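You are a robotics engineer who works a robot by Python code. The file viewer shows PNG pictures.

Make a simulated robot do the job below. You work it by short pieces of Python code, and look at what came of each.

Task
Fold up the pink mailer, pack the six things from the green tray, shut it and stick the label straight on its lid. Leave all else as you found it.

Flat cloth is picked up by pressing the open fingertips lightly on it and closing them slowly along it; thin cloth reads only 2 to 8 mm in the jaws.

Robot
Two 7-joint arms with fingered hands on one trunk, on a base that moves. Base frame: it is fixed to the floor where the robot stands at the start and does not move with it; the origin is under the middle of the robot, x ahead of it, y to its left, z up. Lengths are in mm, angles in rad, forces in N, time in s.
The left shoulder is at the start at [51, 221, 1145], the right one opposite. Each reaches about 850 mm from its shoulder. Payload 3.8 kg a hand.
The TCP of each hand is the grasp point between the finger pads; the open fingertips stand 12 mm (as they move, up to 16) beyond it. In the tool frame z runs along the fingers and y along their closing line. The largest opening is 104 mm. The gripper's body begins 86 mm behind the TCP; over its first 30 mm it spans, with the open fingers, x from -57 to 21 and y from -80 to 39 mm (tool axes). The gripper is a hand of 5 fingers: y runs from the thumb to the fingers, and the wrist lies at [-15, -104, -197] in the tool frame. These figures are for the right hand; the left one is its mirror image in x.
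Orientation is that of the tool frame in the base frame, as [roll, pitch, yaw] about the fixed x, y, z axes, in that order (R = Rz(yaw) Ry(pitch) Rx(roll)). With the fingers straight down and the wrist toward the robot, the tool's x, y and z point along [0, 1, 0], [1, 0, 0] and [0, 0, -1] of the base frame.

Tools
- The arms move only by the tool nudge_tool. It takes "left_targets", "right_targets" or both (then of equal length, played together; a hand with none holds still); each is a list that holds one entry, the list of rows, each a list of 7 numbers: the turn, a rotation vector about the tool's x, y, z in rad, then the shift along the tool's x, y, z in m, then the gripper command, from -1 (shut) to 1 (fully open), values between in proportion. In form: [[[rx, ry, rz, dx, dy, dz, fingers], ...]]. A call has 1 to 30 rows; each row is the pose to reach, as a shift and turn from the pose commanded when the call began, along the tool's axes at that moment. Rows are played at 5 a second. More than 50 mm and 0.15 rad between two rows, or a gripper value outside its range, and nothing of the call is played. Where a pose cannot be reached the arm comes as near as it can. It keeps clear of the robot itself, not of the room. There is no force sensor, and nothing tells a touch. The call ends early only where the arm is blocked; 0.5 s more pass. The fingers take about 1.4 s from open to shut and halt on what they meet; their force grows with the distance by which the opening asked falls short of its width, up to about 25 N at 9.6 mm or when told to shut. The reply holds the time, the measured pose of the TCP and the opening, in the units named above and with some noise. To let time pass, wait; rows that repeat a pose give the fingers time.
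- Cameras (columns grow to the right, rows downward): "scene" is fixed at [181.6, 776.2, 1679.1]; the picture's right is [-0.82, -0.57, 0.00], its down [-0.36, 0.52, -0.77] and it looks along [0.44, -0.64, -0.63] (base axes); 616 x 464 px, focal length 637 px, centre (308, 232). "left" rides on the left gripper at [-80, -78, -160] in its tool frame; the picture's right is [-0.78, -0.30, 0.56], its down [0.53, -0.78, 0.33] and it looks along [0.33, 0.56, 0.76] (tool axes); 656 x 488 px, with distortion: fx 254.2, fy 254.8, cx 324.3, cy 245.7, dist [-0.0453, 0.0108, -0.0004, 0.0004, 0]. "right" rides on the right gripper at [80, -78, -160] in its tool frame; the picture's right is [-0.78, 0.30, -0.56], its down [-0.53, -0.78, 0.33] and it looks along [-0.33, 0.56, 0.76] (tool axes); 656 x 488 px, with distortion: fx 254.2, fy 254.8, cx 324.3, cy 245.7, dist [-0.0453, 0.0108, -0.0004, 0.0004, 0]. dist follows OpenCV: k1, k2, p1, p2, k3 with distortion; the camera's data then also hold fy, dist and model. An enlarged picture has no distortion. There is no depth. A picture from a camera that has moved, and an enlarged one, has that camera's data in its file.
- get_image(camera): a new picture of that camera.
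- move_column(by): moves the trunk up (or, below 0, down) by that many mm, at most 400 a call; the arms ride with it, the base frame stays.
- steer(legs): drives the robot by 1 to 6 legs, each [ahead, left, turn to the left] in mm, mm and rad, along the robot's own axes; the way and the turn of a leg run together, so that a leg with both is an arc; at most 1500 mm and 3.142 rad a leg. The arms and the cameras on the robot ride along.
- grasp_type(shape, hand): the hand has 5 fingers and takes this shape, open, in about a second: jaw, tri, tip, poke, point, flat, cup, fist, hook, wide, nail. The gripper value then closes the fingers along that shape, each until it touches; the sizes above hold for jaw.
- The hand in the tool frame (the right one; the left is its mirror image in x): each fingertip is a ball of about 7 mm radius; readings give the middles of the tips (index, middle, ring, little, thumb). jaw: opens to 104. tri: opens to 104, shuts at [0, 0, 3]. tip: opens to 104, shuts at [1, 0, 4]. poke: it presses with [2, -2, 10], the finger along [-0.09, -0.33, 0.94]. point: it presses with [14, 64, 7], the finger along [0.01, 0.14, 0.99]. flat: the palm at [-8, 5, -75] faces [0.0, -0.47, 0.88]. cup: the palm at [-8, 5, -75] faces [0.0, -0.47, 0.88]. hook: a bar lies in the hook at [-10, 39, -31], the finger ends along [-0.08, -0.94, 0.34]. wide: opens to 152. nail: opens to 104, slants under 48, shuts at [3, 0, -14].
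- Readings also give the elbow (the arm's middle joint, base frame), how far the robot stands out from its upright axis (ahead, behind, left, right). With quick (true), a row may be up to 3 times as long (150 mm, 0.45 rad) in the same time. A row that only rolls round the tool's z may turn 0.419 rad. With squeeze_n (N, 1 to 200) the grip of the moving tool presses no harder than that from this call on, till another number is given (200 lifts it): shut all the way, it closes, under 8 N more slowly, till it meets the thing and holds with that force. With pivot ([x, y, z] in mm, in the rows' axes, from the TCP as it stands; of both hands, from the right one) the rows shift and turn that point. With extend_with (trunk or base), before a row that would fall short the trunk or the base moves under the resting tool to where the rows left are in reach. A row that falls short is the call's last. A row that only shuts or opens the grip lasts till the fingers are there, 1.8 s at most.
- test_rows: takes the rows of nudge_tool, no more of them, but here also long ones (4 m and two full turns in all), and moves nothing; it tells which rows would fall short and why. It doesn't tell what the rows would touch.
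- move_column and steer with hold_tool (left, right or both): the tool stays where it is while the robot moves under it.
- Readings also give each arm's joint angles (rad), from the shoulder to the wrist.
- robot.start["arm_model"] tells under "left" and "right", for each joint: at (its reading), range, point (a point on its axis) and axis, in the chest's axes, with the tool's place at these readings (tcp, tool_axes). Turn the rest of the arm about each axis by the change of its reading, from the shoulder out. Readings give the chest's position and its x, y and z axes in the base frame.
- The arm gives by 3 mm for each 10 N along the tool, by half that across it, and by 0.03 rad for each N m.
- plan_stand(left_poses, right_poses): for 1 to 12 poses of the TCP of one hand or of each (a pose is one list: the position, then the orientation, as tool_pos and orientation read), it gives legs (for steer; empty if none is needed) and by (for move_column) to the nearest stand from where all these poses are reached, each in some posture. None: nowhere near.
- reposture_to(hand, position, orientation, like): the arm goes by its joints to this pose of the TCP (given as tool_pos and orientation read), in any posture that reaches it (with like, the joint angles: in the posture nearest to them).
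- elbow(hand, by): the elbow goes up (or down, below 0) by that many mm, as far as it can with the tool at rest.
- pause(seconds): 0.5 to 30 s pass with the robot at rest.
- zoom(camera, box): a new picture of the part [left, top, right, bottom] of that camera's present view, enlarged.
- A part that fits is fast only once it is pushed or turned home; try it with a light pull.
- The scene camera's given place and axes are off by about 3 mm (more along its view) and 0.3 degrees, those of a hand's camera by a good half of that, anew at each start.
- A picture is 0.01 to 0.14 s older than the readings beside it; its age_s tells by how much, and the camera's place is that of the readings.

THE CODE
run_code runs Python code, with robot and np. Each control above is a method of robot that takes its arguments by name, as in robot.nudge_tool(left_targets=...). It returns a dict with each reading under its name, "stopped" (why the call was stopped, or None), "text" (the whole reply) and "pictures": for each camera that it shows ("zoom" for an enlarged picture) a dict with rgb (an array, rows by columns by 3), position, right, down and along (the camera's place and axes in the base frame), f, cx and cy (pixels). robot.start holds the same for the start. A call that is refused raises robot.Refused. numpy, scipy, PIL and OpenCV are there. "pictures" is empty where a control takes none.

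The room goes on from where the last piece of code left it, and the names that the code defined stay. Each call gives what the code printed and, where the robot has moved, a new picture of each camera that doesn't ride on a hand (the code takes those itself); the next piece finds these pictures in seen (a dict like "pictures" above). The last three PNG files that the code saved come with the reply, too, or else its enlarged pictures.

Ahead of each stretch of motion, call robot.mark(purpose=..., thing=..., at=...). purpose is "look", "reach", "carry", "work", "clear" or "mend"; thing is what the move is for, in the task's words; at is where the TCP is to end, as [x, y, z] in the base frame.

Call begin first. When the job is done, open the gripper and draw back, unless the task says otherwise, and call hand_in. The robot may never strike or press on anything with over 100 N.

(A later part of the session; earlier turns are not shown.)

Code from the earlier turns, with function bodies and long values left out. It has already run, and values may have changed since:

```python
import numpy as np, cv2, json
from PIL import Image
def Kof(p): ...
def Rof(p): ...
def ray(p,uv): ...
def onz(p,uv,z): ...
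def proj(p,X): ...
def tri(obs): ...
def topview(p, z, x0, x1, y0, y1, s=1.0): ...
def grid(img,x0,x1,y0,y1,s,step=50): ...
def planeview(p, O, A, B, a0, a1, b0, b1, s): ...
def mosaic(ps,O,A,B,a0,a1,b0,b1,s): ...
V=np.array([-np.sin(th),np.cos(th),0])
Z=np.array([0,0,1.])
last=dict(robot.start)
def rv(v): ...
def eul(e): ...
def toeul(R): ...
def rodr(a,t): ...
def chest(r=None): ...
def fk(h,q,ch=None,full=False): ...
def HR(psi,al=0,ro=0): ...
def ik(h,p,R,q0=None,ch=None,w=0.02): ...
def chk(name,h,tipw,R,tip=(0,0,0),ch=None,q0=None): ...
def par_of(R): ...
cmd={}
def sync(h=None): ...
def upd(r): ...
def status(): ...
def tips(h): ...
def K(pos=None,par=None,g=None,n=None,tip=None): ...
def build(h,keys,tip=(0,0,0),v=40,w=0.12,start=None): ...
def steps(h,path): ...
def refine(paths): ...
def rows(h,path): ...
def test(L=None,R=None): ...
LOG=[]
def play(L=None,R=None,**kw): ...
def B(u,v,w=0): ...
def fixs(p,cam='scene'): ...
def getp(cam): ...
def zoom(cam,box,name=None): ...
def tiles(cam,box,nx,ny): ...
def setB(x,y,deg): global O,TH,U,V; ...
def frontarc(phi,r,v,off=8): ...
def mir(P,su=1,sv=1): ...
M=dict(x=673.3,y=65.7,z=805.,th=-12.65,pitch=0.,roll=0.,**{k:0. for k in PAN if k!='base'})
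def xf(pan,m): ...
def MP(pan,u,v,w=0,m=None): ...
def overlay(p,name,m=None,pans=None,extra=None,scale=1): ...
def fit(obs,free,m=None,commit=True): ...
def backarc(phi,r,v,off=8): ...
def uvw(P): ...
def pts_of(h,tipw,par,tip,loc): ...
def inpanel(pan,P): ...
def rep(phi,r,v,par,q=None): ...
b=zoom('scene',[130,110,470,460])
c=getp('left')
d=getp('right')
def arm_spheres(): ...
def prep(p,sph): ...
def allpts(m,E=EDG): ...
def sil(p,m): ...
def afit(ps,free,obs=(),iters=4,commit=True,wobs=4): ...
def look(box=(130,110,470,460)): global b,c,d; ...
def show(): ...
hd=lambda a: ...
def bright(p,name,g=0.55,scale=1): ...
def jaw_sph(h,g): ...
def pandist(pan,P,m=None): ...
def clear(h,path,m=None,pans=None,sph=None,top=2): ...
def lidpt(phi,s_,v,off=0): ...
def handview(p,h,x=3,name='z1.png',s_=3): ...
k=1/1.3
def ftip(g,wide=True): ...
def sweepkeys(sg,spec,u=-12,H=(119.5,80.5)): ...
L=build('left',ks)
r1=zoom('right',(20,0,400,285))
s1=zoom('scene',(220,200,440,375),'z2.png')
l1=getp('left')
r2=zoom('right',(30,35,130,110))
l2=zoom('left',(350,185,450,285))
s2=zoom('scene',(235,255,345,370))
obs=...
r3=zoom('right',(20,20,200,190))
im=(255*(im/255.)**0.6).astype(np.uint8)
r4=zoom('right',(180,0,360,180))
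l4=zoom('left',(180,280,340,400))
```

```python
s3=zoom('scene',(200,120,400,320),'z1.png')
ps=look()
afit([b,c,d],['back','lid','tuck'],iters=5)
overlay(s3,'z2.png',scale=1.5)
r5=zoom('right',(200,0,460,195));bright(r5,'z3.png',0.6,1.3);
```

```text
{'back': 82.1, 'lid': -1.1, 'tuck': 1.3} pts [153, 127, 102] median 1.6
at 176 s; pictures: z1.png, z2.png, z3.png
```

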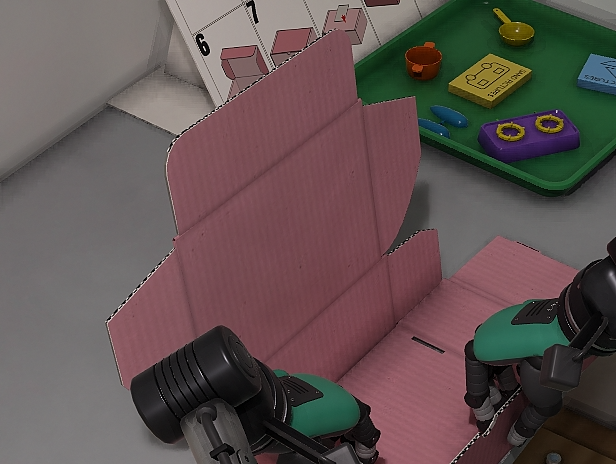

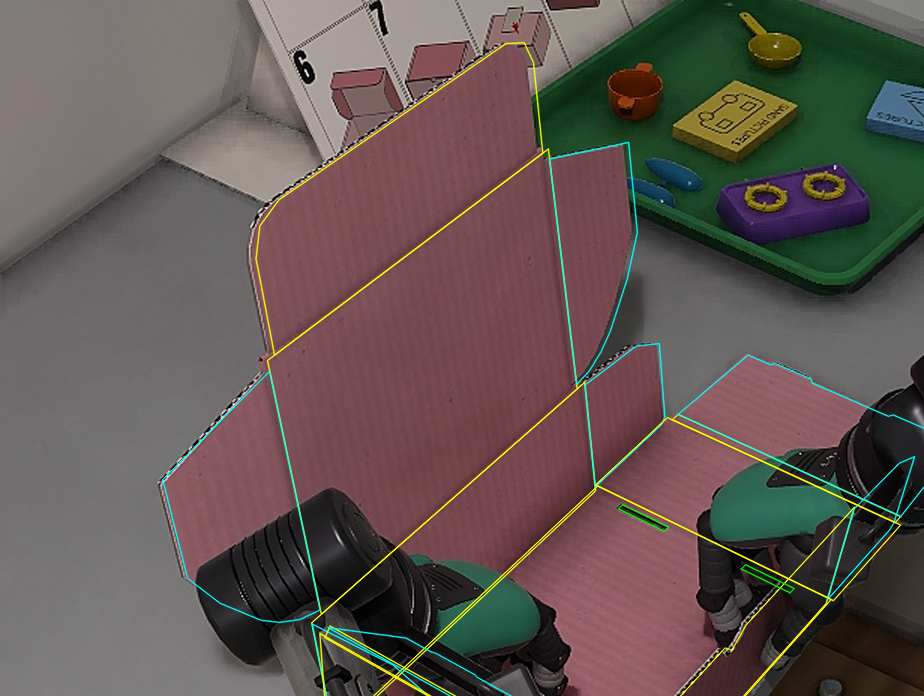

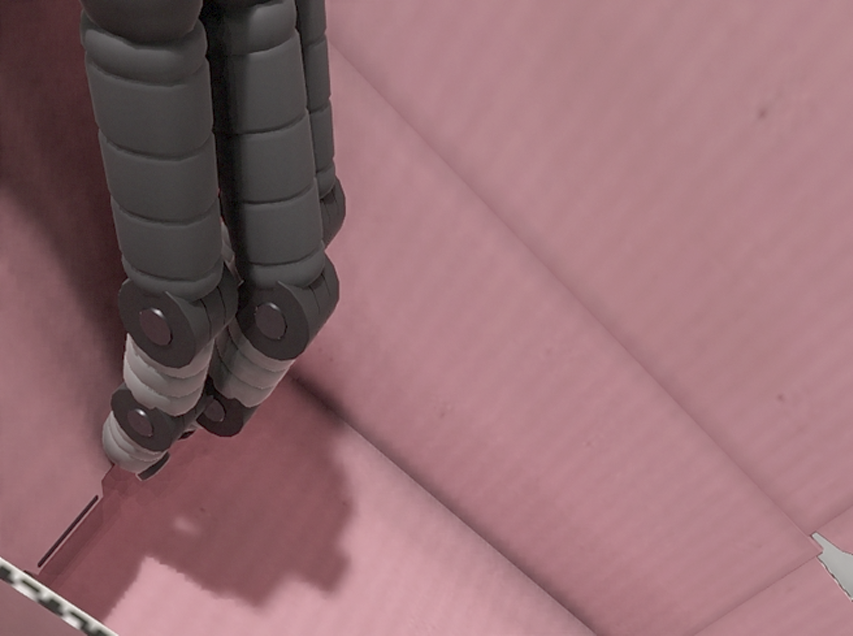

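```python
setB(610.3,66.8,-2.2);M.update(x=610.3)
keys=[K(B(-10,112,42),(-92.2,0,0),0.05,n=2),K(B(-10,106,52),(-92.2,0,0),-0.15,n=2),K(B(-10,101.5,58),(-92.2,0,0),-0.33,n=2),K(B(-10,101.5,56),(-92.2,0,0),-0.44,n=2)]
L=build('left',keys)
robot.mark(purpose='mend',thing='pink mailer: left side wall (inner wall stuck on the ears)',at=[float(x) for x in L[-1]['p']])
play(L,None)
print(uvw(tips('left')).round(),last['left_fingertips'])
r1=zoom('right',(20,0,400,285));q=bright(r1,'z1.png',0.6,scale=1.3)
s1=zoom('scene',(220,200,440,375),'z2.png')
l1=getp('left');bright(l1,'z3.png',0.7,1.3);
```

```text
NOTE ["left joints allow a turn about the tool's z of: [2.443, -2.094]"]
left pos [602.5 168.5 862.7] par [-92.3   0.    0.3] dev [-1.7 -0.1  1.7] [-0.001 -0.005 -0.003] open 46.4 q [ 0.74  0.76 -0.57  1.82  1.5  -1.5  -0.93]
right pos [524.2  23.3 828.7] par [-2.5 -3.9  0.2] dev [-2.   1.2  3.7] [ 0.003 -0.001 -0.001] open 6.0 q [ 0.81  0.46 -1.2   2.22  0.25 -1.84  1.33]
[[-19.  73.  54.]
 [ -1.  69.  54.]
 [ 15.  62.  58.]
 [ 31.  72.  70.]
 [-11. 130.  54.]] [[-6.9, 28.8, 3.4], [10.6, 32.5, 3.8], [27.2, 39.5, 0.3], [43.2, 29.6, -11.9], [0.3, -28.3, 3.3]]
at 179 s; pictures: scene, z1.png, z2.png, z3.png
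```

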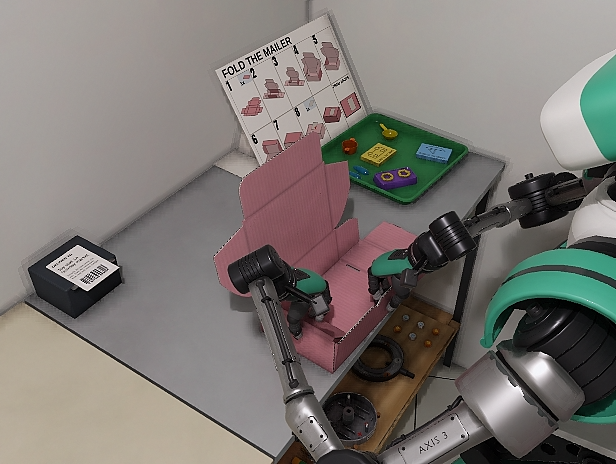

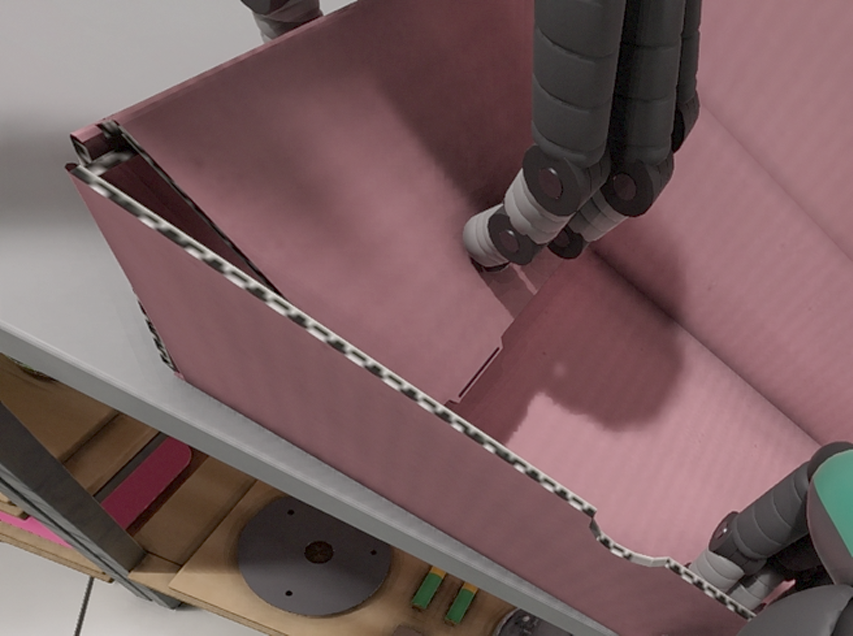

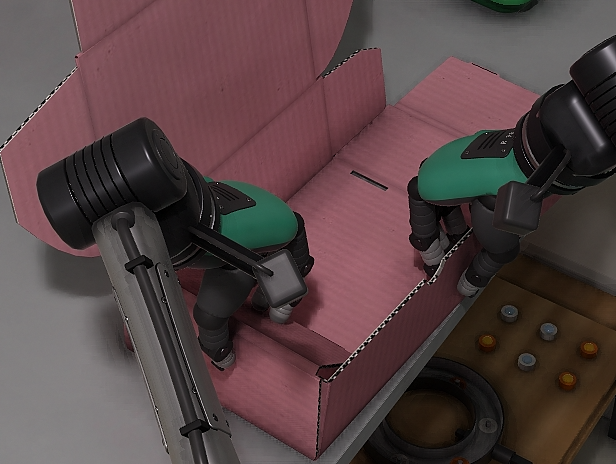

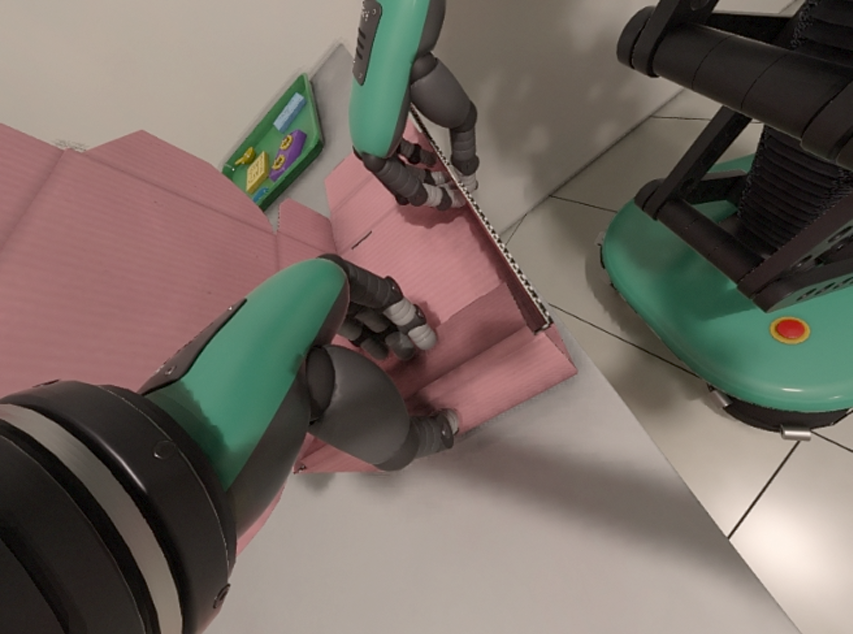

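```python
obs=[(r1,'iL',(-57,283.5,-2),(456*k,403*k)),(r1,'iL',(-29,286.5,-2),(502*k,349*k)),(r1,'oL',(-80.5,201,-2),(70*k,136*k)),(r1,'iL',(-77,207.5,-2),(118*k,123*k)),(r1,'front',(-156.5,120,-2),(65*k,166*k)),(r1,'front',(-79,120,-2),(181*k,377*k)),
(l1,'iL',(-73.5,283.5,-2),(505*k,282*k)),(l1,'oL',(-80.5,123.5,-2),(576*k,373*k)),(l1,'front',(-156.5,120,-2),(552*k,323*k)),
(s1,'oL',(-80.5,201,-2),(320,378)),(s1,'oL',(-80.5,123.5,-2),(316,459)),(s1,'base',(42,-116.5,0),(370,180)),(s1,'iR',(73.5,-283.5,0),(451,56))]
fit(obs,['x','y','th','oL','sL','iL','front'])
print(uvw(np.array([MP('iL',0,283.5,-2),MP('iL',0,207.5,-2),MP('oL',0,201,-2)])).round(),inpanel('iL',tips('left')).round())
ps=look();afit([b,c,d],['back','lid'],iters=5)
def xsec(p,u=-77,sg=1,name='z1.png'):
    lo,hi=(85,140) if sg>0 else (-140,-85)
    im=planeview(p,B(u,0,0),Z,V,50,95,lo,hi,14).copy();im=(255*(im/255.)**0.6).astype(np.uint8)
    for vv in range(lo,hi+1,5): cv2.line(im,(int((hi-vv)*14),0),(int((hi-vv)*14),700),(120,200,200),1);cv2.putText(im,str(vv),(int((hi-vv)*14)+2,12),0,0.4,(255,255,0))
    for ww in range(50,96,5): cv2.line(im,(0,int((95-ww)*14)),(900,int((95-ww)*14)),(120,200,200),1);cv2.putText(im,str(ww),(2,int((95-ww)*14)-2),0,0.4,(255,255,0))
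    Image.fromarray(im).save(name)
r3=zoom('right',(20,20,200,190));xsec(r3)
l2=zoom('left',(370,200,460,300));bright(l2,'z2.png',0.7,scale=1.3);
```

```text
{'x': 610.0, 'y': 63.1, 'th': -2.8, 'oL': 90.6, 'sL': 42.9, 'iL': 84.3, 'front': 85.0} res mm [3.3 0.9 0.6 1.  0.8 1.4 3.6 2.3 1.  1.1 1.  0.5 0.4]
[[ -0.  57.  36.]
 [ -0. 117.  82.]
 [ -0. 123.  77.]] [[-19. 257.  -5.]
 [ -2. 260.  -7.]
 [ 15. 264. -14.]
 [ 31. 248. -18.]
 [-12. 212.  30.]]
{'back': 80.9, 'lid': -0.3} pts [151, 129, 97] median 1.61
at 179 s; pictures: z1.png, z2.png
```

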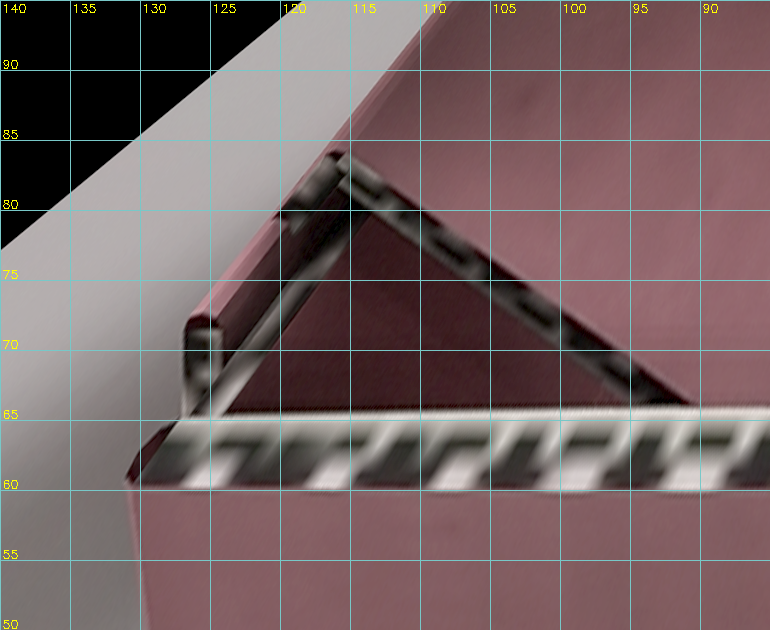

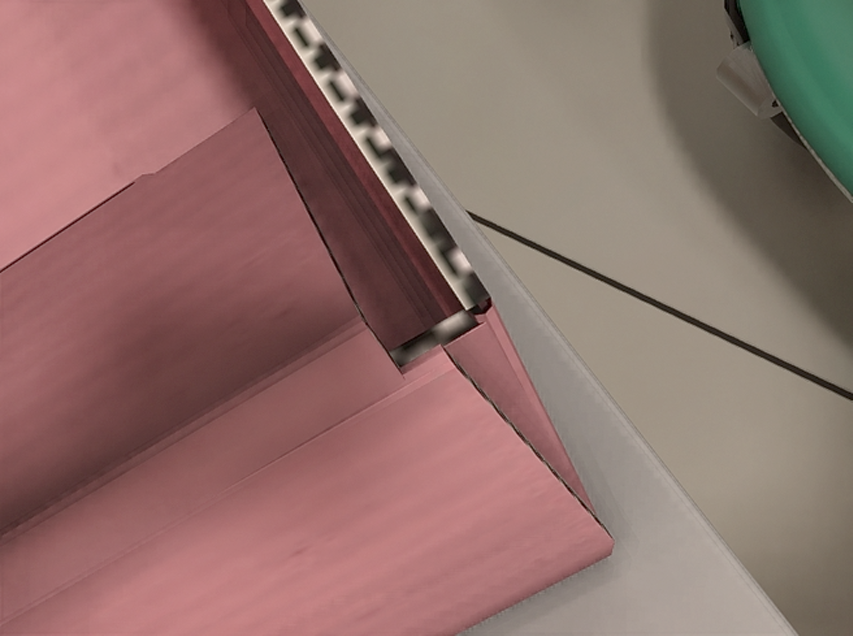

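```python
WO=np.array([[6,83,-15],[-11,86,-15],[-28.5,86,-18.6],[-46.7,76.6,-38],[0,-84,-14]],float)
def wide_sph(h,g):
    op=76*(g+1)
    if op<=104: return jaw_sph(h,op/52-1)
    t=(op-104)/48;S0,nm=jaw_sph('right',1.);S=S0.copy()
    for i in range(4):
        k_=np.array([WO[i,0]*1.05,26,-77.]);T=WO[i];pip=np.array([WO[i,0],68 if i<3 else 58,-57 if i<3 else -66.]);dip=np.array([WO[i,0],T[1],T[2]-22*(1 if i<3 else .6)])
        S[5*i:5*i+5,:3]=[T,dip,pip,(pip+k_)/2,k_]
    k_=np.array([5,-34,-93.]);T=WO[4]
    S[20:25,:3]=[T,T*.75+k_*.25,T*.5+k_*.5,T*.25+k_*.75,k_]
    S=S0+(S-S0)*t
    if h=='left': S[:,0]*=-1
    return S,nm
THW=WO[4]
M.update(front=82,efR=0,ebR=0)
keysR=[K(B(-76,-43,26),(TH,-2,0),-0.2,n=2),K(B(-72,-45,60),(TH,0,0),0.1,n=2),K(B(-62,-58,103),(TH,2,3),0.2,n=2),K(B(-28,-125,120),(TH-2,1,22),0.6,n=3),K(B(-18,-205,100),(TH-8,0,50),1.0,n=4),K(B(-22,-238,62),(TH-14,0,73),1.0,n=4)]
Rp=build('right',keysR)
clear('right',Rp)
test(None,Rp)
st=dict(Rp[-1])
keys2=[K(B(-104,-178,56),n=3),K(B(-82,-175,56),n=2),K(B(-58,-168,56),n=2),K(B(-58,-166,56),(TH,0,73),n=3),K(B(-80,-150,56),n=2),K(B(-84,-126,56),n=2)]
R2=build('right',keys2,tip=THW,start=st)
clear('right',[st]+R2,sph=wide_sph,top=3)
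test(None,Rp+R2)
```

```text
0 [-79. -44.  22.] [(8, 'front', 'thtip'), (10, 'base', 'f1tip')] low 814 f1tip
1 [-76. -43.  26.] [(11, 'front', 'thprox'), (14, 'base', 'f1tip')] low 819 f1tip
2 [-74. -44.  40.] [(12, 'front', 'thmid'), (28, 'base', 'f1tip')] low 832 f1tip
3 [-72. -45.  60.] [(11, 'front', 'thdist'), (49, 'base', 'f1tip')] low 854 f1tip
4 [-68. -50.  84.] [(8, 'front', 'thtip'), (61, 'efR', 'f3tip')] low 878 thtip
5 [-62. -58. 103.] [(17, 'front', 'thtip'), (59, 'efR', 'thtip')] low 896 thtip
6 [-51. -75. 112.] [(24, 'front', 'thtip'), (48, 'efR', 'thtip')] low 905 thtip
7 [ -37. -100.  118.] [(31, 'front', 'thtip'), (38, 'efR', 'thtip')] low 909 f2tip
8 [ -28. -125.  120.] [(35, 'front', 'thtip'), (36, 'efR', 'thtip')] low 908 f2tip
9 [ -24. -147.  118.] [(36, 'efR', 'thtip'), (39, 'front', 'thtip')] low 903 f2tip
10 [ -21. -170.  113.] [(34, 'efR', 'thtip'), (49, 'front', 'thtip')] low 895 f2tip
11 [ -19. -190.  107.] [(30, 'efR', 'thtip'), (54, 'flR', 'f0tip')] low 885 f2tip
12 [ -18. -205.  100.] [(29, 'efR', 'thtip'), (53, 'ebR', 'f1tip')] low 876 f2tip
13 [ -18. -216.   93.] [(27, 'efR', 'thtip'), (55, 'ebR', 'f1tip')] low 865 f3tip
14 [ -18. -226.   84.] [(24, 'efR', 'thtip'), (48, 'iR', 'f3tip')] low 852 f3tip
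15 [ -20. -234.   73.] [(21, 'efR', 'thtip'), (34, 'iR', 'f3tip')] low 838 f3tip
16 [ -22. -238.   62.] [(19, 'efR', 'thtip'), (20, 'iR', 'f3tip')] low 824 f3tip
17 rows; every row is in reach
right fingertips at the last pose, as now bent (base frame): [[582.0, -172.0, 871.0], [582.0, -177.0, 857.0], [580.0, -182.0, 841.0], [574.0, -199.0, 830.0], [570.0, -172.0, 870.0]]
0 [ -22. -238.   62.] [(27, 'iR', 'f3tip'), (32, 'efR', 'thtip'), (69, 'sR', 'thtip')] low 826 f3tip
1 [ -23. -213.   57.] [(14, 'efR', 'thtip'), (17, 'iR', 'f3tip'), (52, 'ebR', 'f0tip')] low 821 f3tip
2 [ -22. -194.   53.] [(7, 'efR', 'thdist'), (13, 'iR', 'f3tip'), (37, 'ebR', 'f0tip')] low 817 f3tip
3 [ -19. -185.   52.] [(1, 'efR', 'thdist'), (12, 'iR', 'f3tip'), (29, 'ebR', 'f0tip')] low 816 f3tip
4 [ -10. -184.   52.] [(-5, 'efR', 'thdist'), (12, 'iR', 'f3tip'), (22, 'ebR', 'f0tip')] low 816 f3tip
5 [   3. -182.   52.] [(-4, 'efR', 'thtip'), (12, 'iR', 'f3tip'), (13, 'ebR', 'f0tip')] low 816 f3tip
6 [  18. -179.   52.] [(9, 'ebR', 'f0tip'), (11, 'efR', 'thtip'), (12, 'iR', 'f3tip')] low 816 f3tip
7 [  27. -175.   52.] [(12, 'ebR', 'f0tip'), (16, 'iR', 'f3tip'), (20, 'efR', 'thtip')] low 816 f3tip
8 [  27. -169.   52.] [(10, 'ebR', 'f0tip'), (16, 'iR', 'f3kn'), (20, 'efR', 'thtip')] low 816 f3tip
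9 [  27. -159.   52.] [(11, 'ebR', 'f0tip'), (16, 'iR', 'f3kn'), (20, 'efR', 'thtip')] low 816 f3tip
10 [  26. -153.   52.] [(5, 'ebR', 'f1mid'), (16, 'iR', 'f3kn'), (20, 'efR', 'thtip')] low 816 f3tip
11 [  16. -147.   52.] [(-1, 'ebR', 'f1mid'), (10, 'efR', 'thtip'), (15, 'oR', 'f3tip')] low 816 f3tip
12 [   4. -137.   52.] [(-7, 'ebR', 'f1dist'), (-2, 'efR', 'thtip'), (11, 'oR', 'f3tip')] low 816 f3tip
13 [   1. -126.   52.] [(-10, 'ebR', 'f1dist'), (-4, 'efR', 'thtip'), (10, 'back', 'f0tip')] low 816 f3tip
14 [   0. -113.   52.] [(-9, 'ebR', 'f2dist'), (-6, 'efR', 'thtip'), (-2, 'front', 'thtip')] low 816 f3tip
31 rows; every row is in reach
right fingertips at the last pose, as now bent (base frame): [[610.0, -46.0, 861.0], [611.0, -51.0, 847.0], [610.0, -57.0, 831.0], [608.0, -75.0, 820.0], [598.0, -49.0, 859.0]]
at 179 s; pictures: scene
```

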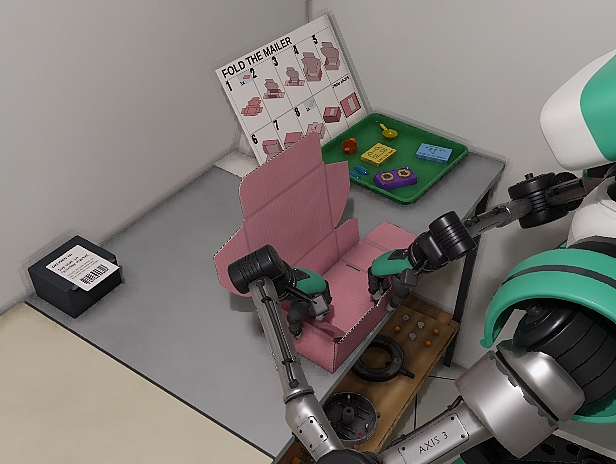

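```python
c0=dict(cmd['left'])
L=build('left',[K(c0['p']+[0,0,-2],None,-0.54,n=2)])
Rp=[dict(cmd['right'])]*2+Rp
robot.mark(purpose='mend',thing='pink mailer: front and back walls',at=[float(x) for x in Rp[-1]['p']])
play(L,Rp)
r=upd(robot.grasp_type(shape='wide',hand='right'));cmd['right']['g']=1.0;status()
print(last['right_fingertips'],last['left_fingertips'])
M.update(front=81)
ps=look();afit([b,c,d],['x','y','th','back','front'],iters=4);show()
s1=zoom('scene',(220,190,470,385),'z1.png')
```

```text
NOTE ["left joints allow a turn about the tool's z of: [2.443, -2.094]", "right joints allow a turn about the tool's z of: [3.316, -5.236]"]
left pos [602.5 167.4 859.3] par [-92.4  -0.    0.3] dev [-1.7 -1.2  0.3] [ 0.    -0.005 -0.004] open 35.2 q [ 0.74  0.77 -0.58  1.82  1.5  -1.49 -0.93]
right pos [ 572.8 -173.   867.1] par [-17.3  -0.3  72.7] dev [-3.6  0.5  0.1] [-0.005  0.003 -0.004] open 102.7 q [-0.63  1.27  0.07  2.17  0.98  0.18  1.34]
left pos [602.5 167.2 859.5] par [-92.4  -0.    0.3] dev [-1.7 -1.4  0.5] [ 0.    -0.005 -0.004] open 34.7 q [ 0.74  0.77 -0.58  1.82  1.5  -1.49 -0.93]
right pos [ 572.9 -173.2  867.2] par [-16.2   0.8  73. ] dev [-3.5  0.3  0.2] [-0.001 -0.004 -0.004] open 149.6 q [-0.62  1.27  0.06  2.17  0.98  0.2   1.34]
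[[5.9, 82.1, -14.9], [-10.5, 82.0, -11.5], [-26.8, 81.4, -13.8], [-45.1, 76.2, -36.6], [-1.5, -82.5, -12.4]] [[-5.7, 25.1, 3.6], [10.4, 24.5, 3.5], [27.2, 25.8, 0.6], [43.5, 22.6, -11.9], [0.6, -25.8, 2.7]]
{'x': 612.9, 'y': 55.8, 'th': 0.0, 'back': 80.1, 'front': 81.5} pts [226, 188, 228] median 1.72
at 185 s; pictures: scene, z2.png, z3.png, z1.png
```

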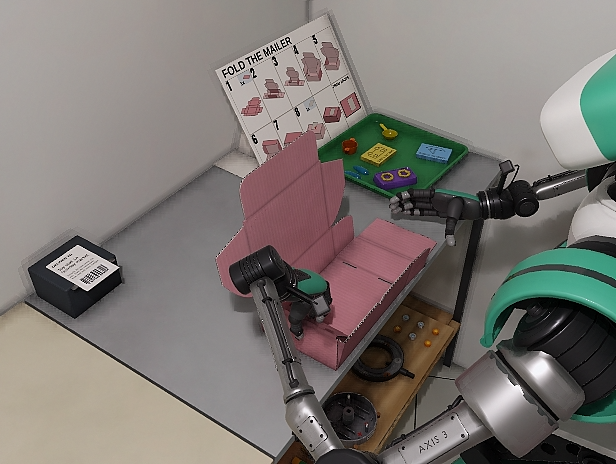

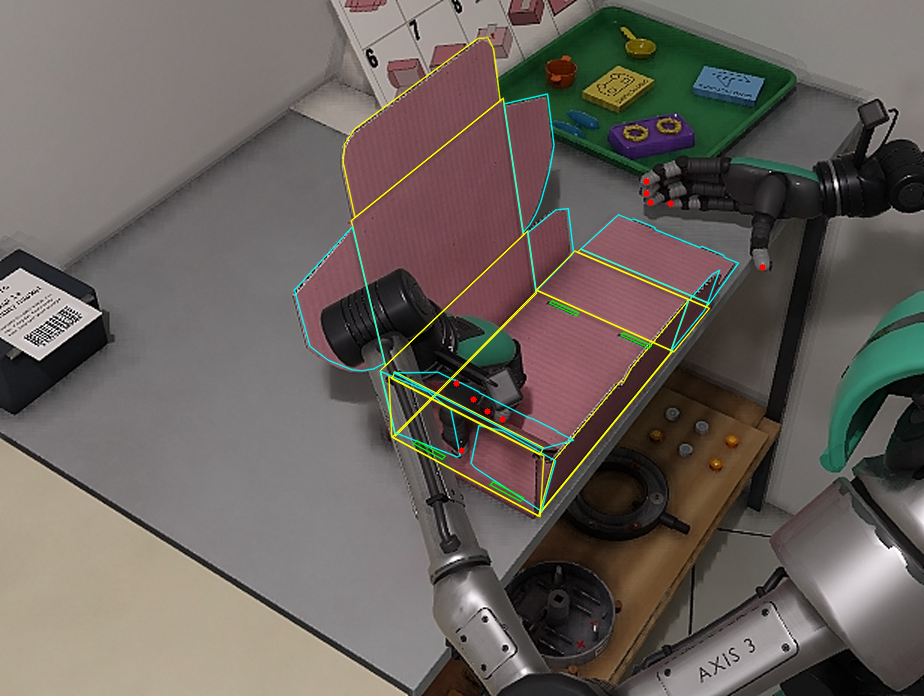

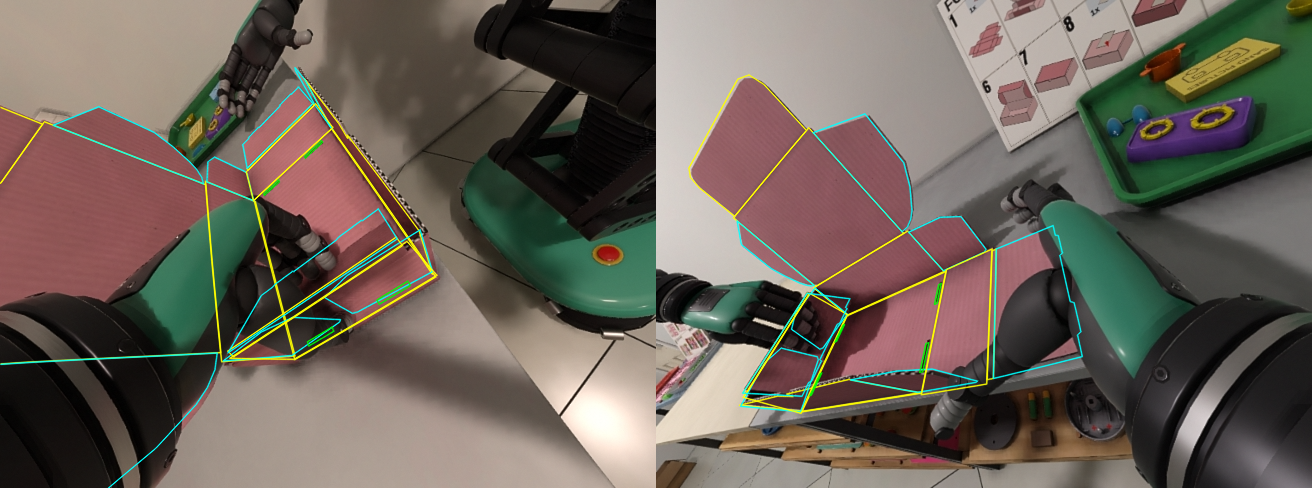

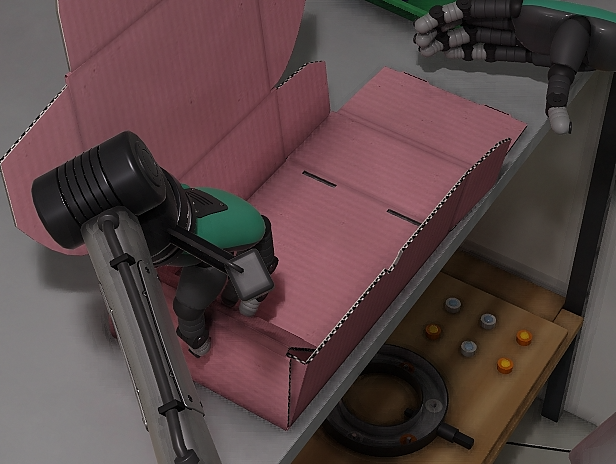

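```python
l2=zoom('left',(290,170,460,320));bright(l2,'z2.png',0.7,scale=1.4)
r2=zoom('right',(70,270,230,430));bright(r2,'z3.png',0.6,scale=1.5)
s2=zoom('scene',(270,270,380,370));bright(s2,'z1.png',0.7,scale=1.4);
```

```text
at 185 s; pictures: z2.png, z3.png, z1.png
```

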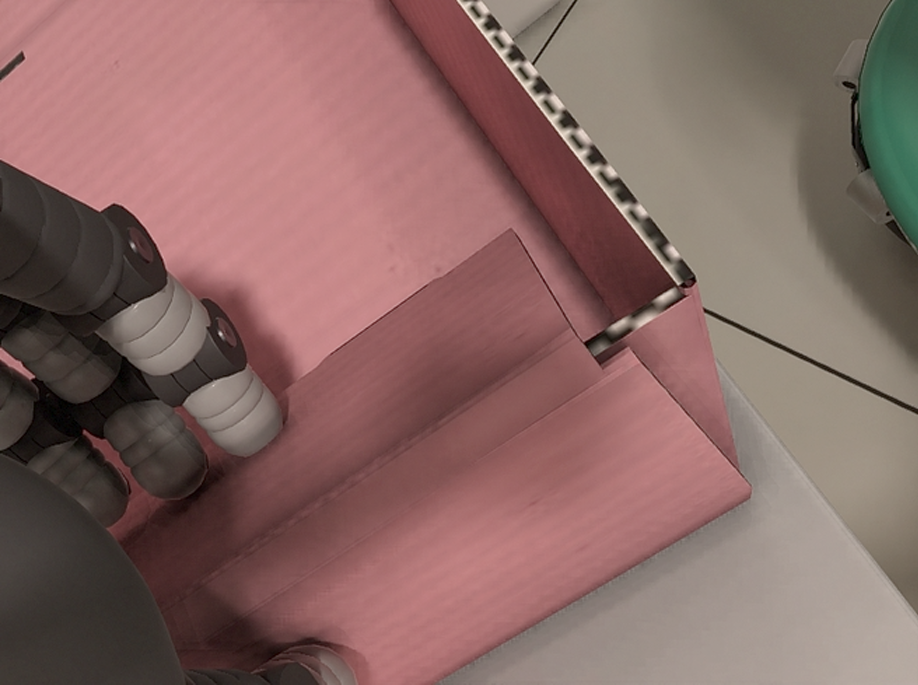

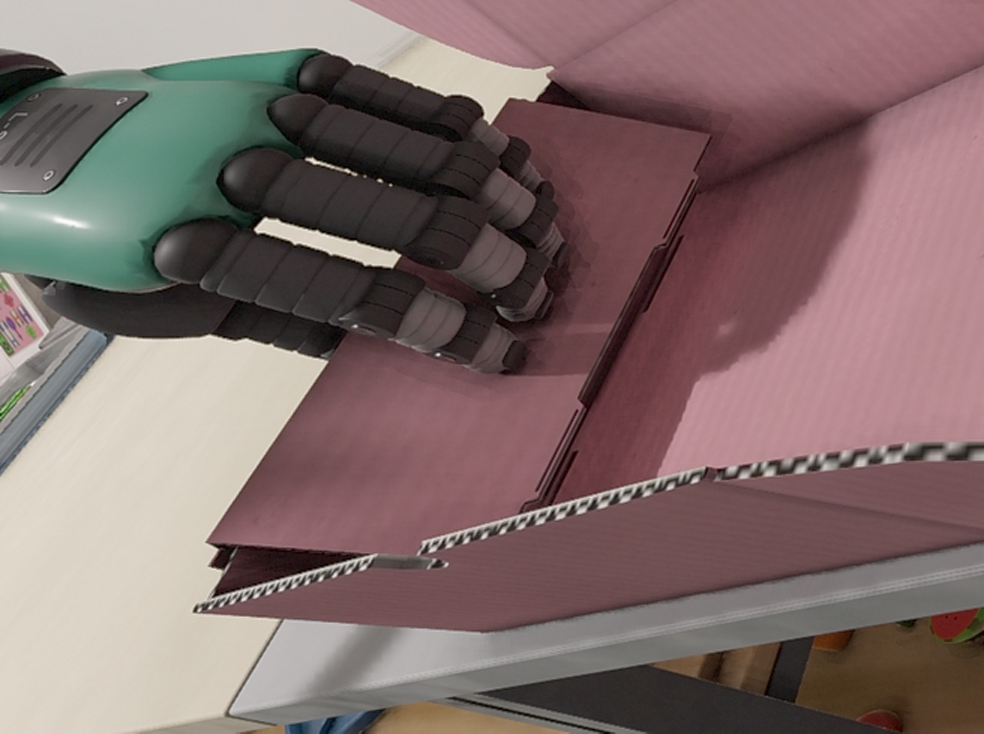

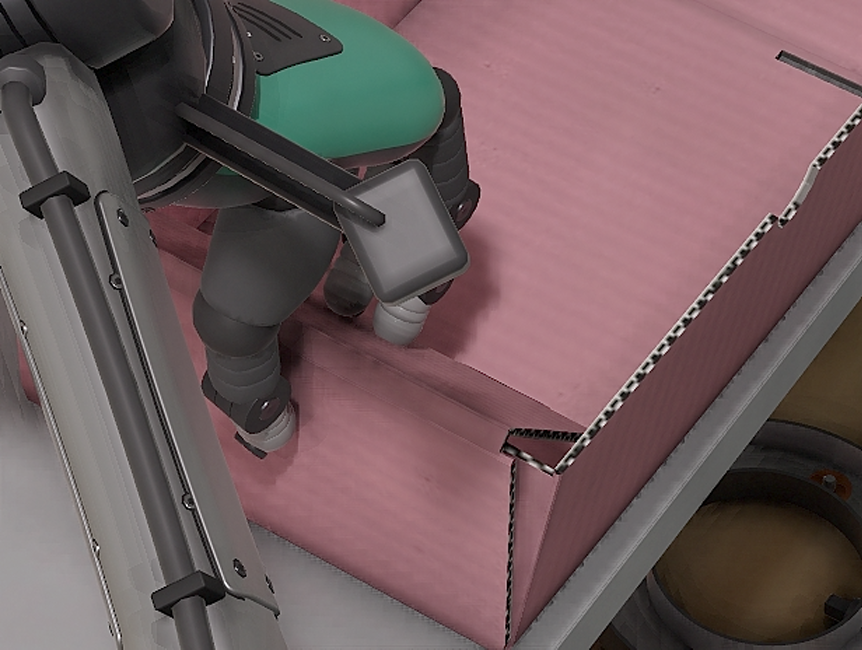

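```python
ka=1/1.4;kb=1/1.5
obs=[(l2,'iL',(-73.5,283.5,-2),(513*ka,229*ka)),(l2,'oL',(-80.5,123.5,-2),(750*ka,495*ka)),(l2,'front',(-156.5,120,-2),(696*ka,283*ka)),(l2,'oL',(-80.5,201,-2),(630*ka,350*ka)),(l2,'iL',(-77,207.5,-2),(571*ka,327*ka)),
(r2,'iL',(73.5,283.5,-2),(711*kb,135*kb)),(r2,'iL',(77,207.5,-2),(509*kb,99*kb)),(r2,'iL',(-77,207.5,-2),(207*kb,542*kb)),(r2,'front',(-156.5,120,-2),(194*kb,611*kb)),(r2,'iL',(-27,283.5,-2),(583*kb,406*kb)),(r2,'back',(157,120,0),(553*kb,82*kb)),
(s2,'oL',(-80.5,201,-2),(512*ka,461*ka)),(s2,'oL',(-80.5,123.5,-2),(505*ka,650*ka)),(s2,'iL',(-77,207.5,-2),(511*ka,430*ka)),(s2,'front',(-156.5,120,-2),(560*ka,475*ka)),(s1,'base',(42,-116.5,0),(319,179)),(s1,'base',(-42,-116.5,0),(404,217)),(s1,'iR',(73.5,-283.5,0),(384,67)),(s1,'iR',(-73.5,-283.5,0),(527,124))]
fit(obs,['x','y','th','oL','sL','iL','front','back'])
print(uvw(np.array([MP('iL',0,283.5,-2),MP('iL',0,207.5,-2),MP('oL',0,201,-2)])).round(),inpanel('iL',tips('left')).round(),uvw(tips('left')).round())
```

```text
{'x': 615.1, 'y': 58.0, 'th': 0.0, 'oL': 89.0, 'sL': 72.5, 'iL': 64.7, 'front': 82.0, 'back': 78.0} res mm [3.2 2.7 5.4 3.9 3.2 1.8 1.1 4.5 5.9 2.2 7.8 0.4 0.9 2.1 2.4 1.  0.9 0.8 0.5]
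[[ -0.  65.  25.]
 [ -0. 118.  80.]
 [ -0. 126.  77.]] [[-19. 251.  -6.]
 [ -3. 251.  -6.]
 [ 14. 250. -10.]
 [ 30. 240. -17.]
 [-11. 216.  30.]] [[-19.  84.  51.]
 [ -3.  84.  51.]
 [ 14.  82.  54.]
 [ 30.  85.  67.]
 [-11. 135.  52.]]
at 185 s; pictures: none, as the robot has not moved
```

```python
setB(614.5,57,0);M.update(x=614.5,y=57)
print(uvw(cmd['left']['p']))
keys=[K(B(-10,114,48),(-90.5,0,0),-0.66,n=2),K(B(-10,116,40),(-90,0,0),-0.76,n=2)]
L=build('left',keys)
robot.mark(purpose='work',thing='pink mailer: left inner wall',at=[float(x) for x in L[-1]['p']])
play(L,None)
print(uvw(tips('left')).round(),last['left_fingertips'])
l2=zoom('left',(290,170,460,320));bright(l2,'z2.png',0.7,scale=1.4)
r2=zoom('right',(70,270,230,430));bright(r2,'z3.png',0.6,scale=1.5)
s1=zoom('scene',(220,190,470,385),'z1.png')
```

```text
[-10.296 111.609  54.   ]
NOTE ["left joints allow a turn about the tool's z of: [2.443, -2.269]"]
left pos [602.3 169.8 854. ] par [-90.5   0.6   0.5] dev [-2.2 -3.2  9. ] [-0.011 -0.008 -0.008] open 36.2 q [ 0.71  0.78 -0.57  1.83  1.5  -1.45 -0.92]
right pos [ 571.5 -173.6  866.8] par [-16.2   0.8  73. ] dev [-4.9 -0.1 -0.2] [-0.001 -0.004 -0.004] open 151.9 q [-0.62  1.27  0.06  2.17  0.98  0.2   1.34]
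[[-18.  89.  46.]
 [ -1.  87.  46.]
 [ 16.  88.  49.]
 [ 31.  90.  61.]
 [-12. 135.  48.]] [[-5.3, 23.6, 2.8], [11.4, 25.3, 3.1], [28.0, 24.2, 0.2], [43.5, 22.6, -11.9], [-0.2, -21.9, 1.2]]
at 186 s; pictures: scene, z2.png, z3.png, z1.png
```

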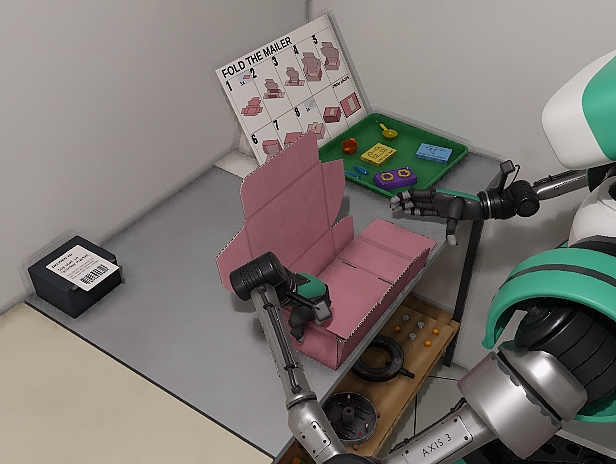

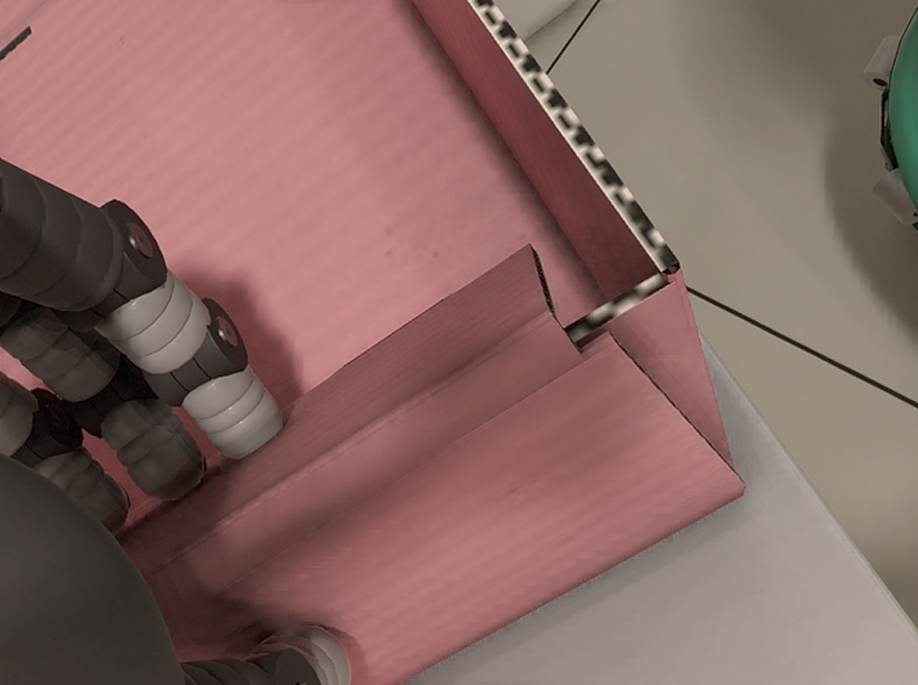

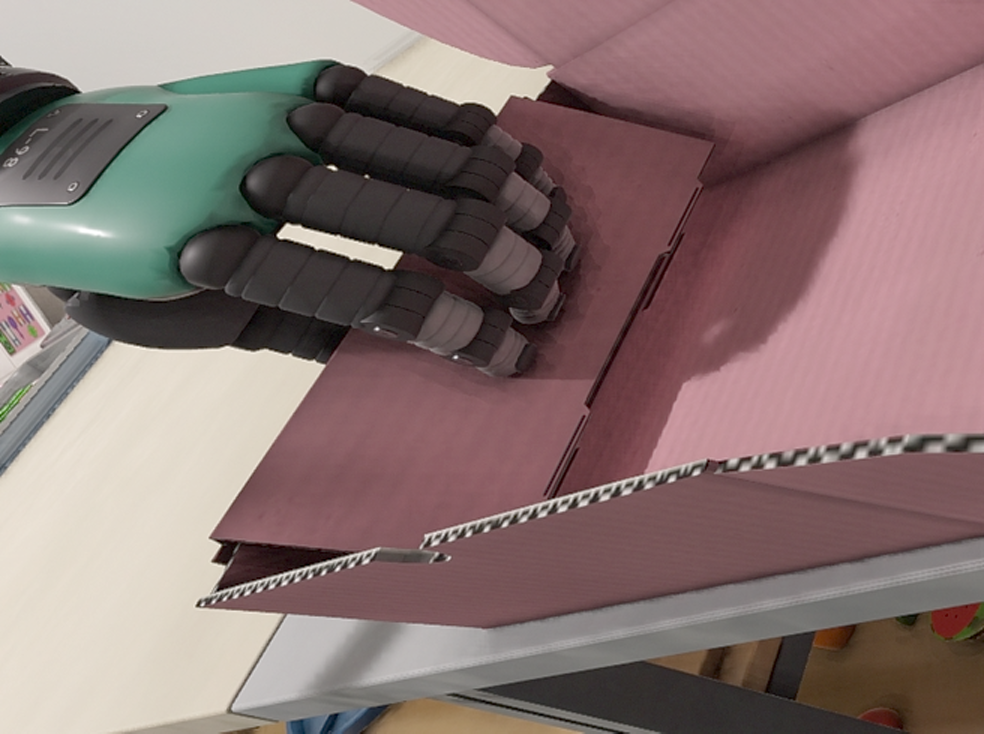

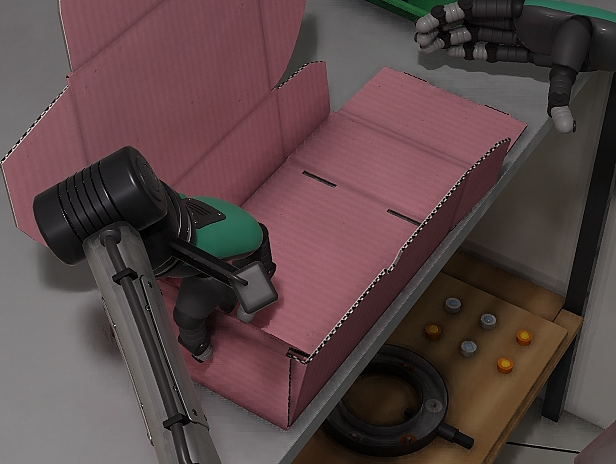

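```python
THW=np.array([-1,-82.5,-12.5])
print(uvw(cmd['right']['p']+cmd['right']['R']@THW))
keys2=[K(B(-102,-186,57),(-16,0,73),n=3),K(B(-80,-177,57),n=2),K(B(-52,-168,57),(-15,0,73),n=3)]
R2=build('right',keys2,tip=THW)
clear('right',R2,sph=wide_sph,top=3)
robot.mark(purpose='work',thing='pink mailer: right front ear',at=[float(x) for x in R2[-1]['p']])
play(None,R2)
M.update(front=86,efR=35)
ps=look();afit([b,c,d],['x','y','th','back','front','efR'],iters=4);show()
s1=zoom('scene',(270,180,480,340),'z1.png');print(uvw(tips('right')).round())
```

```text
[-120.583 -218.412   64.698]
0 [ -33. -216.   58.] [(18, 'iR', 'f3tip'), (24, 'efR', 'thtip'), (61, 'sR', 'f2tip')] low 822 f3tip
1 [ -27. -205.   55.] [(15, 'efR', 'thtip'), (15, 'iR', 'f3tip'), (50, 'sR', 'f2tip')] low 819 f3tip
2 [ -19. -197.   54.] [(7, 'efR', 'thtip'), (14, 'iR', 'f3tip'), (42, 'ebR', 'f0tip')] low 818 f3tip
3 [  -9. -192.   54.] [(-3, 'efR', 'thtip'), (14, 'iR', 'f3tip'), (32, 'ebR', 'f0tip')] low 818 f3tip
4 [   3. -188.   54.] [(-3, 'efR', 'thtip'), (14, 'iR', 'f3tip'), (23, 'ebR', 'f0tip')] low 818 f3tip
5 [  13. -184.   54.] [(6, 'efR', 'thtip'), (14, 'iR', 'f3tip'), (17, 'ebR', 'f0tip')] low 818 f3tip
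6 [  22. -181.   54.] [(14, 'ebR', 'f0tip'), (15, 'iR', 'f3tip'), (16, 'efR', 'thtip')] low 818 f3tip
7 [  31. -178.   54.] [(15, 'ebR', 'f0tip'), (19, 'iR', 'f3kn'), (24, 'efR', 'thtip')] low 818 f3tip
NOTE ["right joints allow a turn about the tool's z of: [3.142, -6.283]"]
left pos [601.4 169.8 853. ] par [-90.5   0.7   0.3] dev [-3.1 -3.2  8. ] [-0.012 -0.006 -0.008] open 34.7 q [ 0.71  0.78 -0.57  1.83  1.5  -1.45 -0.93]
right pos [ 643.9 -119.8  860.4] par [-14.8   0.3  72.9] dev [-1.5  0.7  1.1] [-0.001 -0.001 -0.002] open 151.9 q [ 0.13  1.09 -0.53  2.    0.97 -0.01  1.31]
{'x': 611.8, 'y': 56.7, 'th': 0.2, 'back': 80.4, 'front': 82.6, 'efR': 42.0} pts [191, 145, 146] median 1.37
[[ 107. -210.   66.]
 [ 107. -214.   49.]
 [ 107. -222.   35.]
 [  94. -246.   22.]
 [ -53. -168.   59.]]
at 189 s; pictures: scene, z2.png, z3.png, z1.png
```

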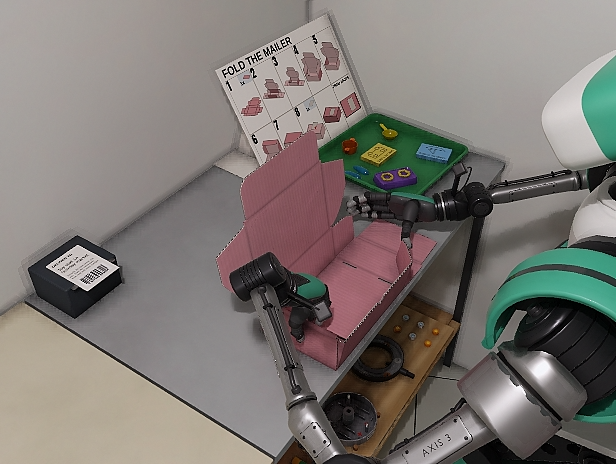

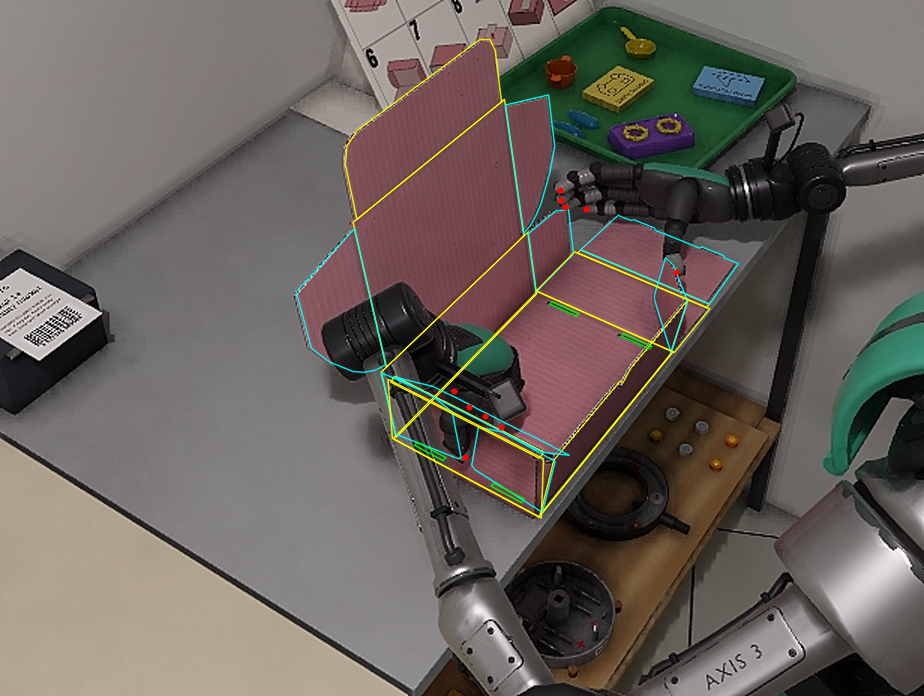

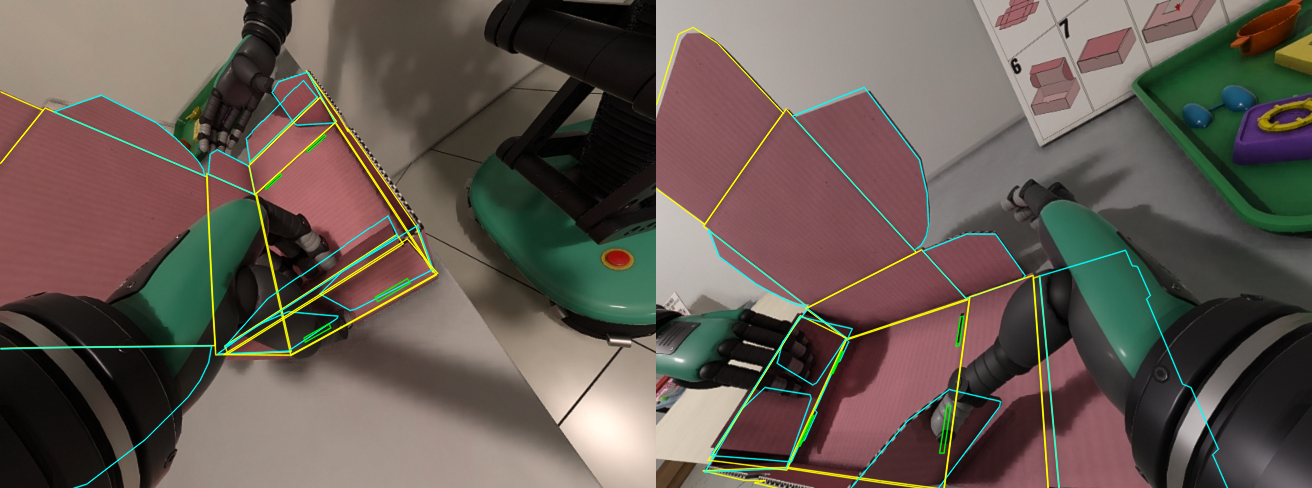

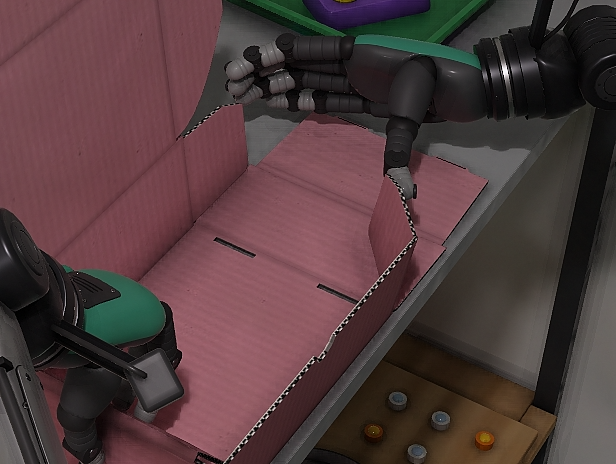

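```python
setB(613,57,0.1);M.update(x=613,y=57,th=0.1)
keys2=[K(B(-56,-164,57),(0,0,73),n=3),K(B(-80,-143,57),n=3)]
R2=build('right',keys2,tip=THW)
robot.mark(purpose='work',thing='pink mailer: front and back walls',at=[float(x) for x in R2[-1]['p']])
play(None,R2)
print(uvw(tips('right')).round())
L=build('left',[K(B(-10,111,52),(-90,0,0),-0.52,n=1),K(B(-10,107,56),(-90,0,0),-0.42,n=2),K(n=3)])
R3=build('right',[K(n=3),K(B(-81,-126,57),n=3)],tip=THW)
play(L,R3)
M.update(front=90,back=90,efR=45,ebR=45)
ps=look();afit([b,c,d],['x','y','th','back','front','efR','ebR','lid'],iters=4);show()
s1=zoom('scene',(270,180,480,340),'z1.png');print(uvw(tips('right')).round(),last['right_fingertips'],uvw(tips('left')).round())
```

```text
NOTE ["right joints allow a turn about the tool's z of: [0.698, -5.934]"]
left pos [600.8 170.1 852.2] par [-90.4   0.5   0.3] dev [-3.7 -2.9  7.2] [-0.01  -0.006 -0.007] open 34.2 q [ 0.71  0.78 -0.58  1.82  1.49 -1.45 -0.93]
right pos [614.3 -74.1 860.4] par [ 0.3  0.5 73. ] dev [-1.4 -0.2  1.1] [-0.    -0.003 -0.003] open 151.9 q [ 0.88  1.23 -1.38  1.96  0.68  0.22  1.74]
[[  84. -144.   66.]
 [  84. -147.   49.]
 [  85. -156.   35.]
 [  79. -182.   22.]
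 [ -82. -144.   59.]]
NOTE ["left joints allow a turn about the tool's z of: [2.443, -2.094]", "right joints allow a turn about the tool's z of: [3.316, -6.283]"]
left pos [600.3 165.  861.3] par [-90.3  -0.    0.1] dev [-2.5  1.   0.3] [ 0.001 -0.001 -0.006] open 44.0 q [ 0.74  0.77 -0.58  1.84  1.48 -1.48 -0.88]
right pos [614.2 -58.3 861.1] par [ 0.1  0.1 73. ] dev [-0.5 -1.4  1.8] [-0.    -0.001 -0.001] open 151.0 q [ 0.83  1.19 -1.32  1.97  0.71  0.17  1.69]
{'x': 607.0, 'y': 64.2, 'th': -1.6, 'back': 83.3, 'front': 83.7, 'efR': 16.1, 'ebR': -15.4, 'lid': -2.5} pts [166, 122, 175] median 1.81
[[  93. -132.   66.]
 [  94. -136.   50.]
 [  96. -144.   35.]
 [  89. -169.   24.]
 [ -72. -139.   61.]] [[5.5, 82.4, -14.4], [-10.7, 82.6, -13.3], [-26.9, 84.4, -16.9], [-45.3, 77.0, -37.5], [0.4, -83.1, -14.8]] [[-14.  72.  53.]
 [  2.  71.  52.]
 [ 19.  75.  57.]
 [ 34.  75.  68.]
 [-10. 133.  53.]]
at 193 s; pictures: scene, z2.png, z3.png, z1.png
```

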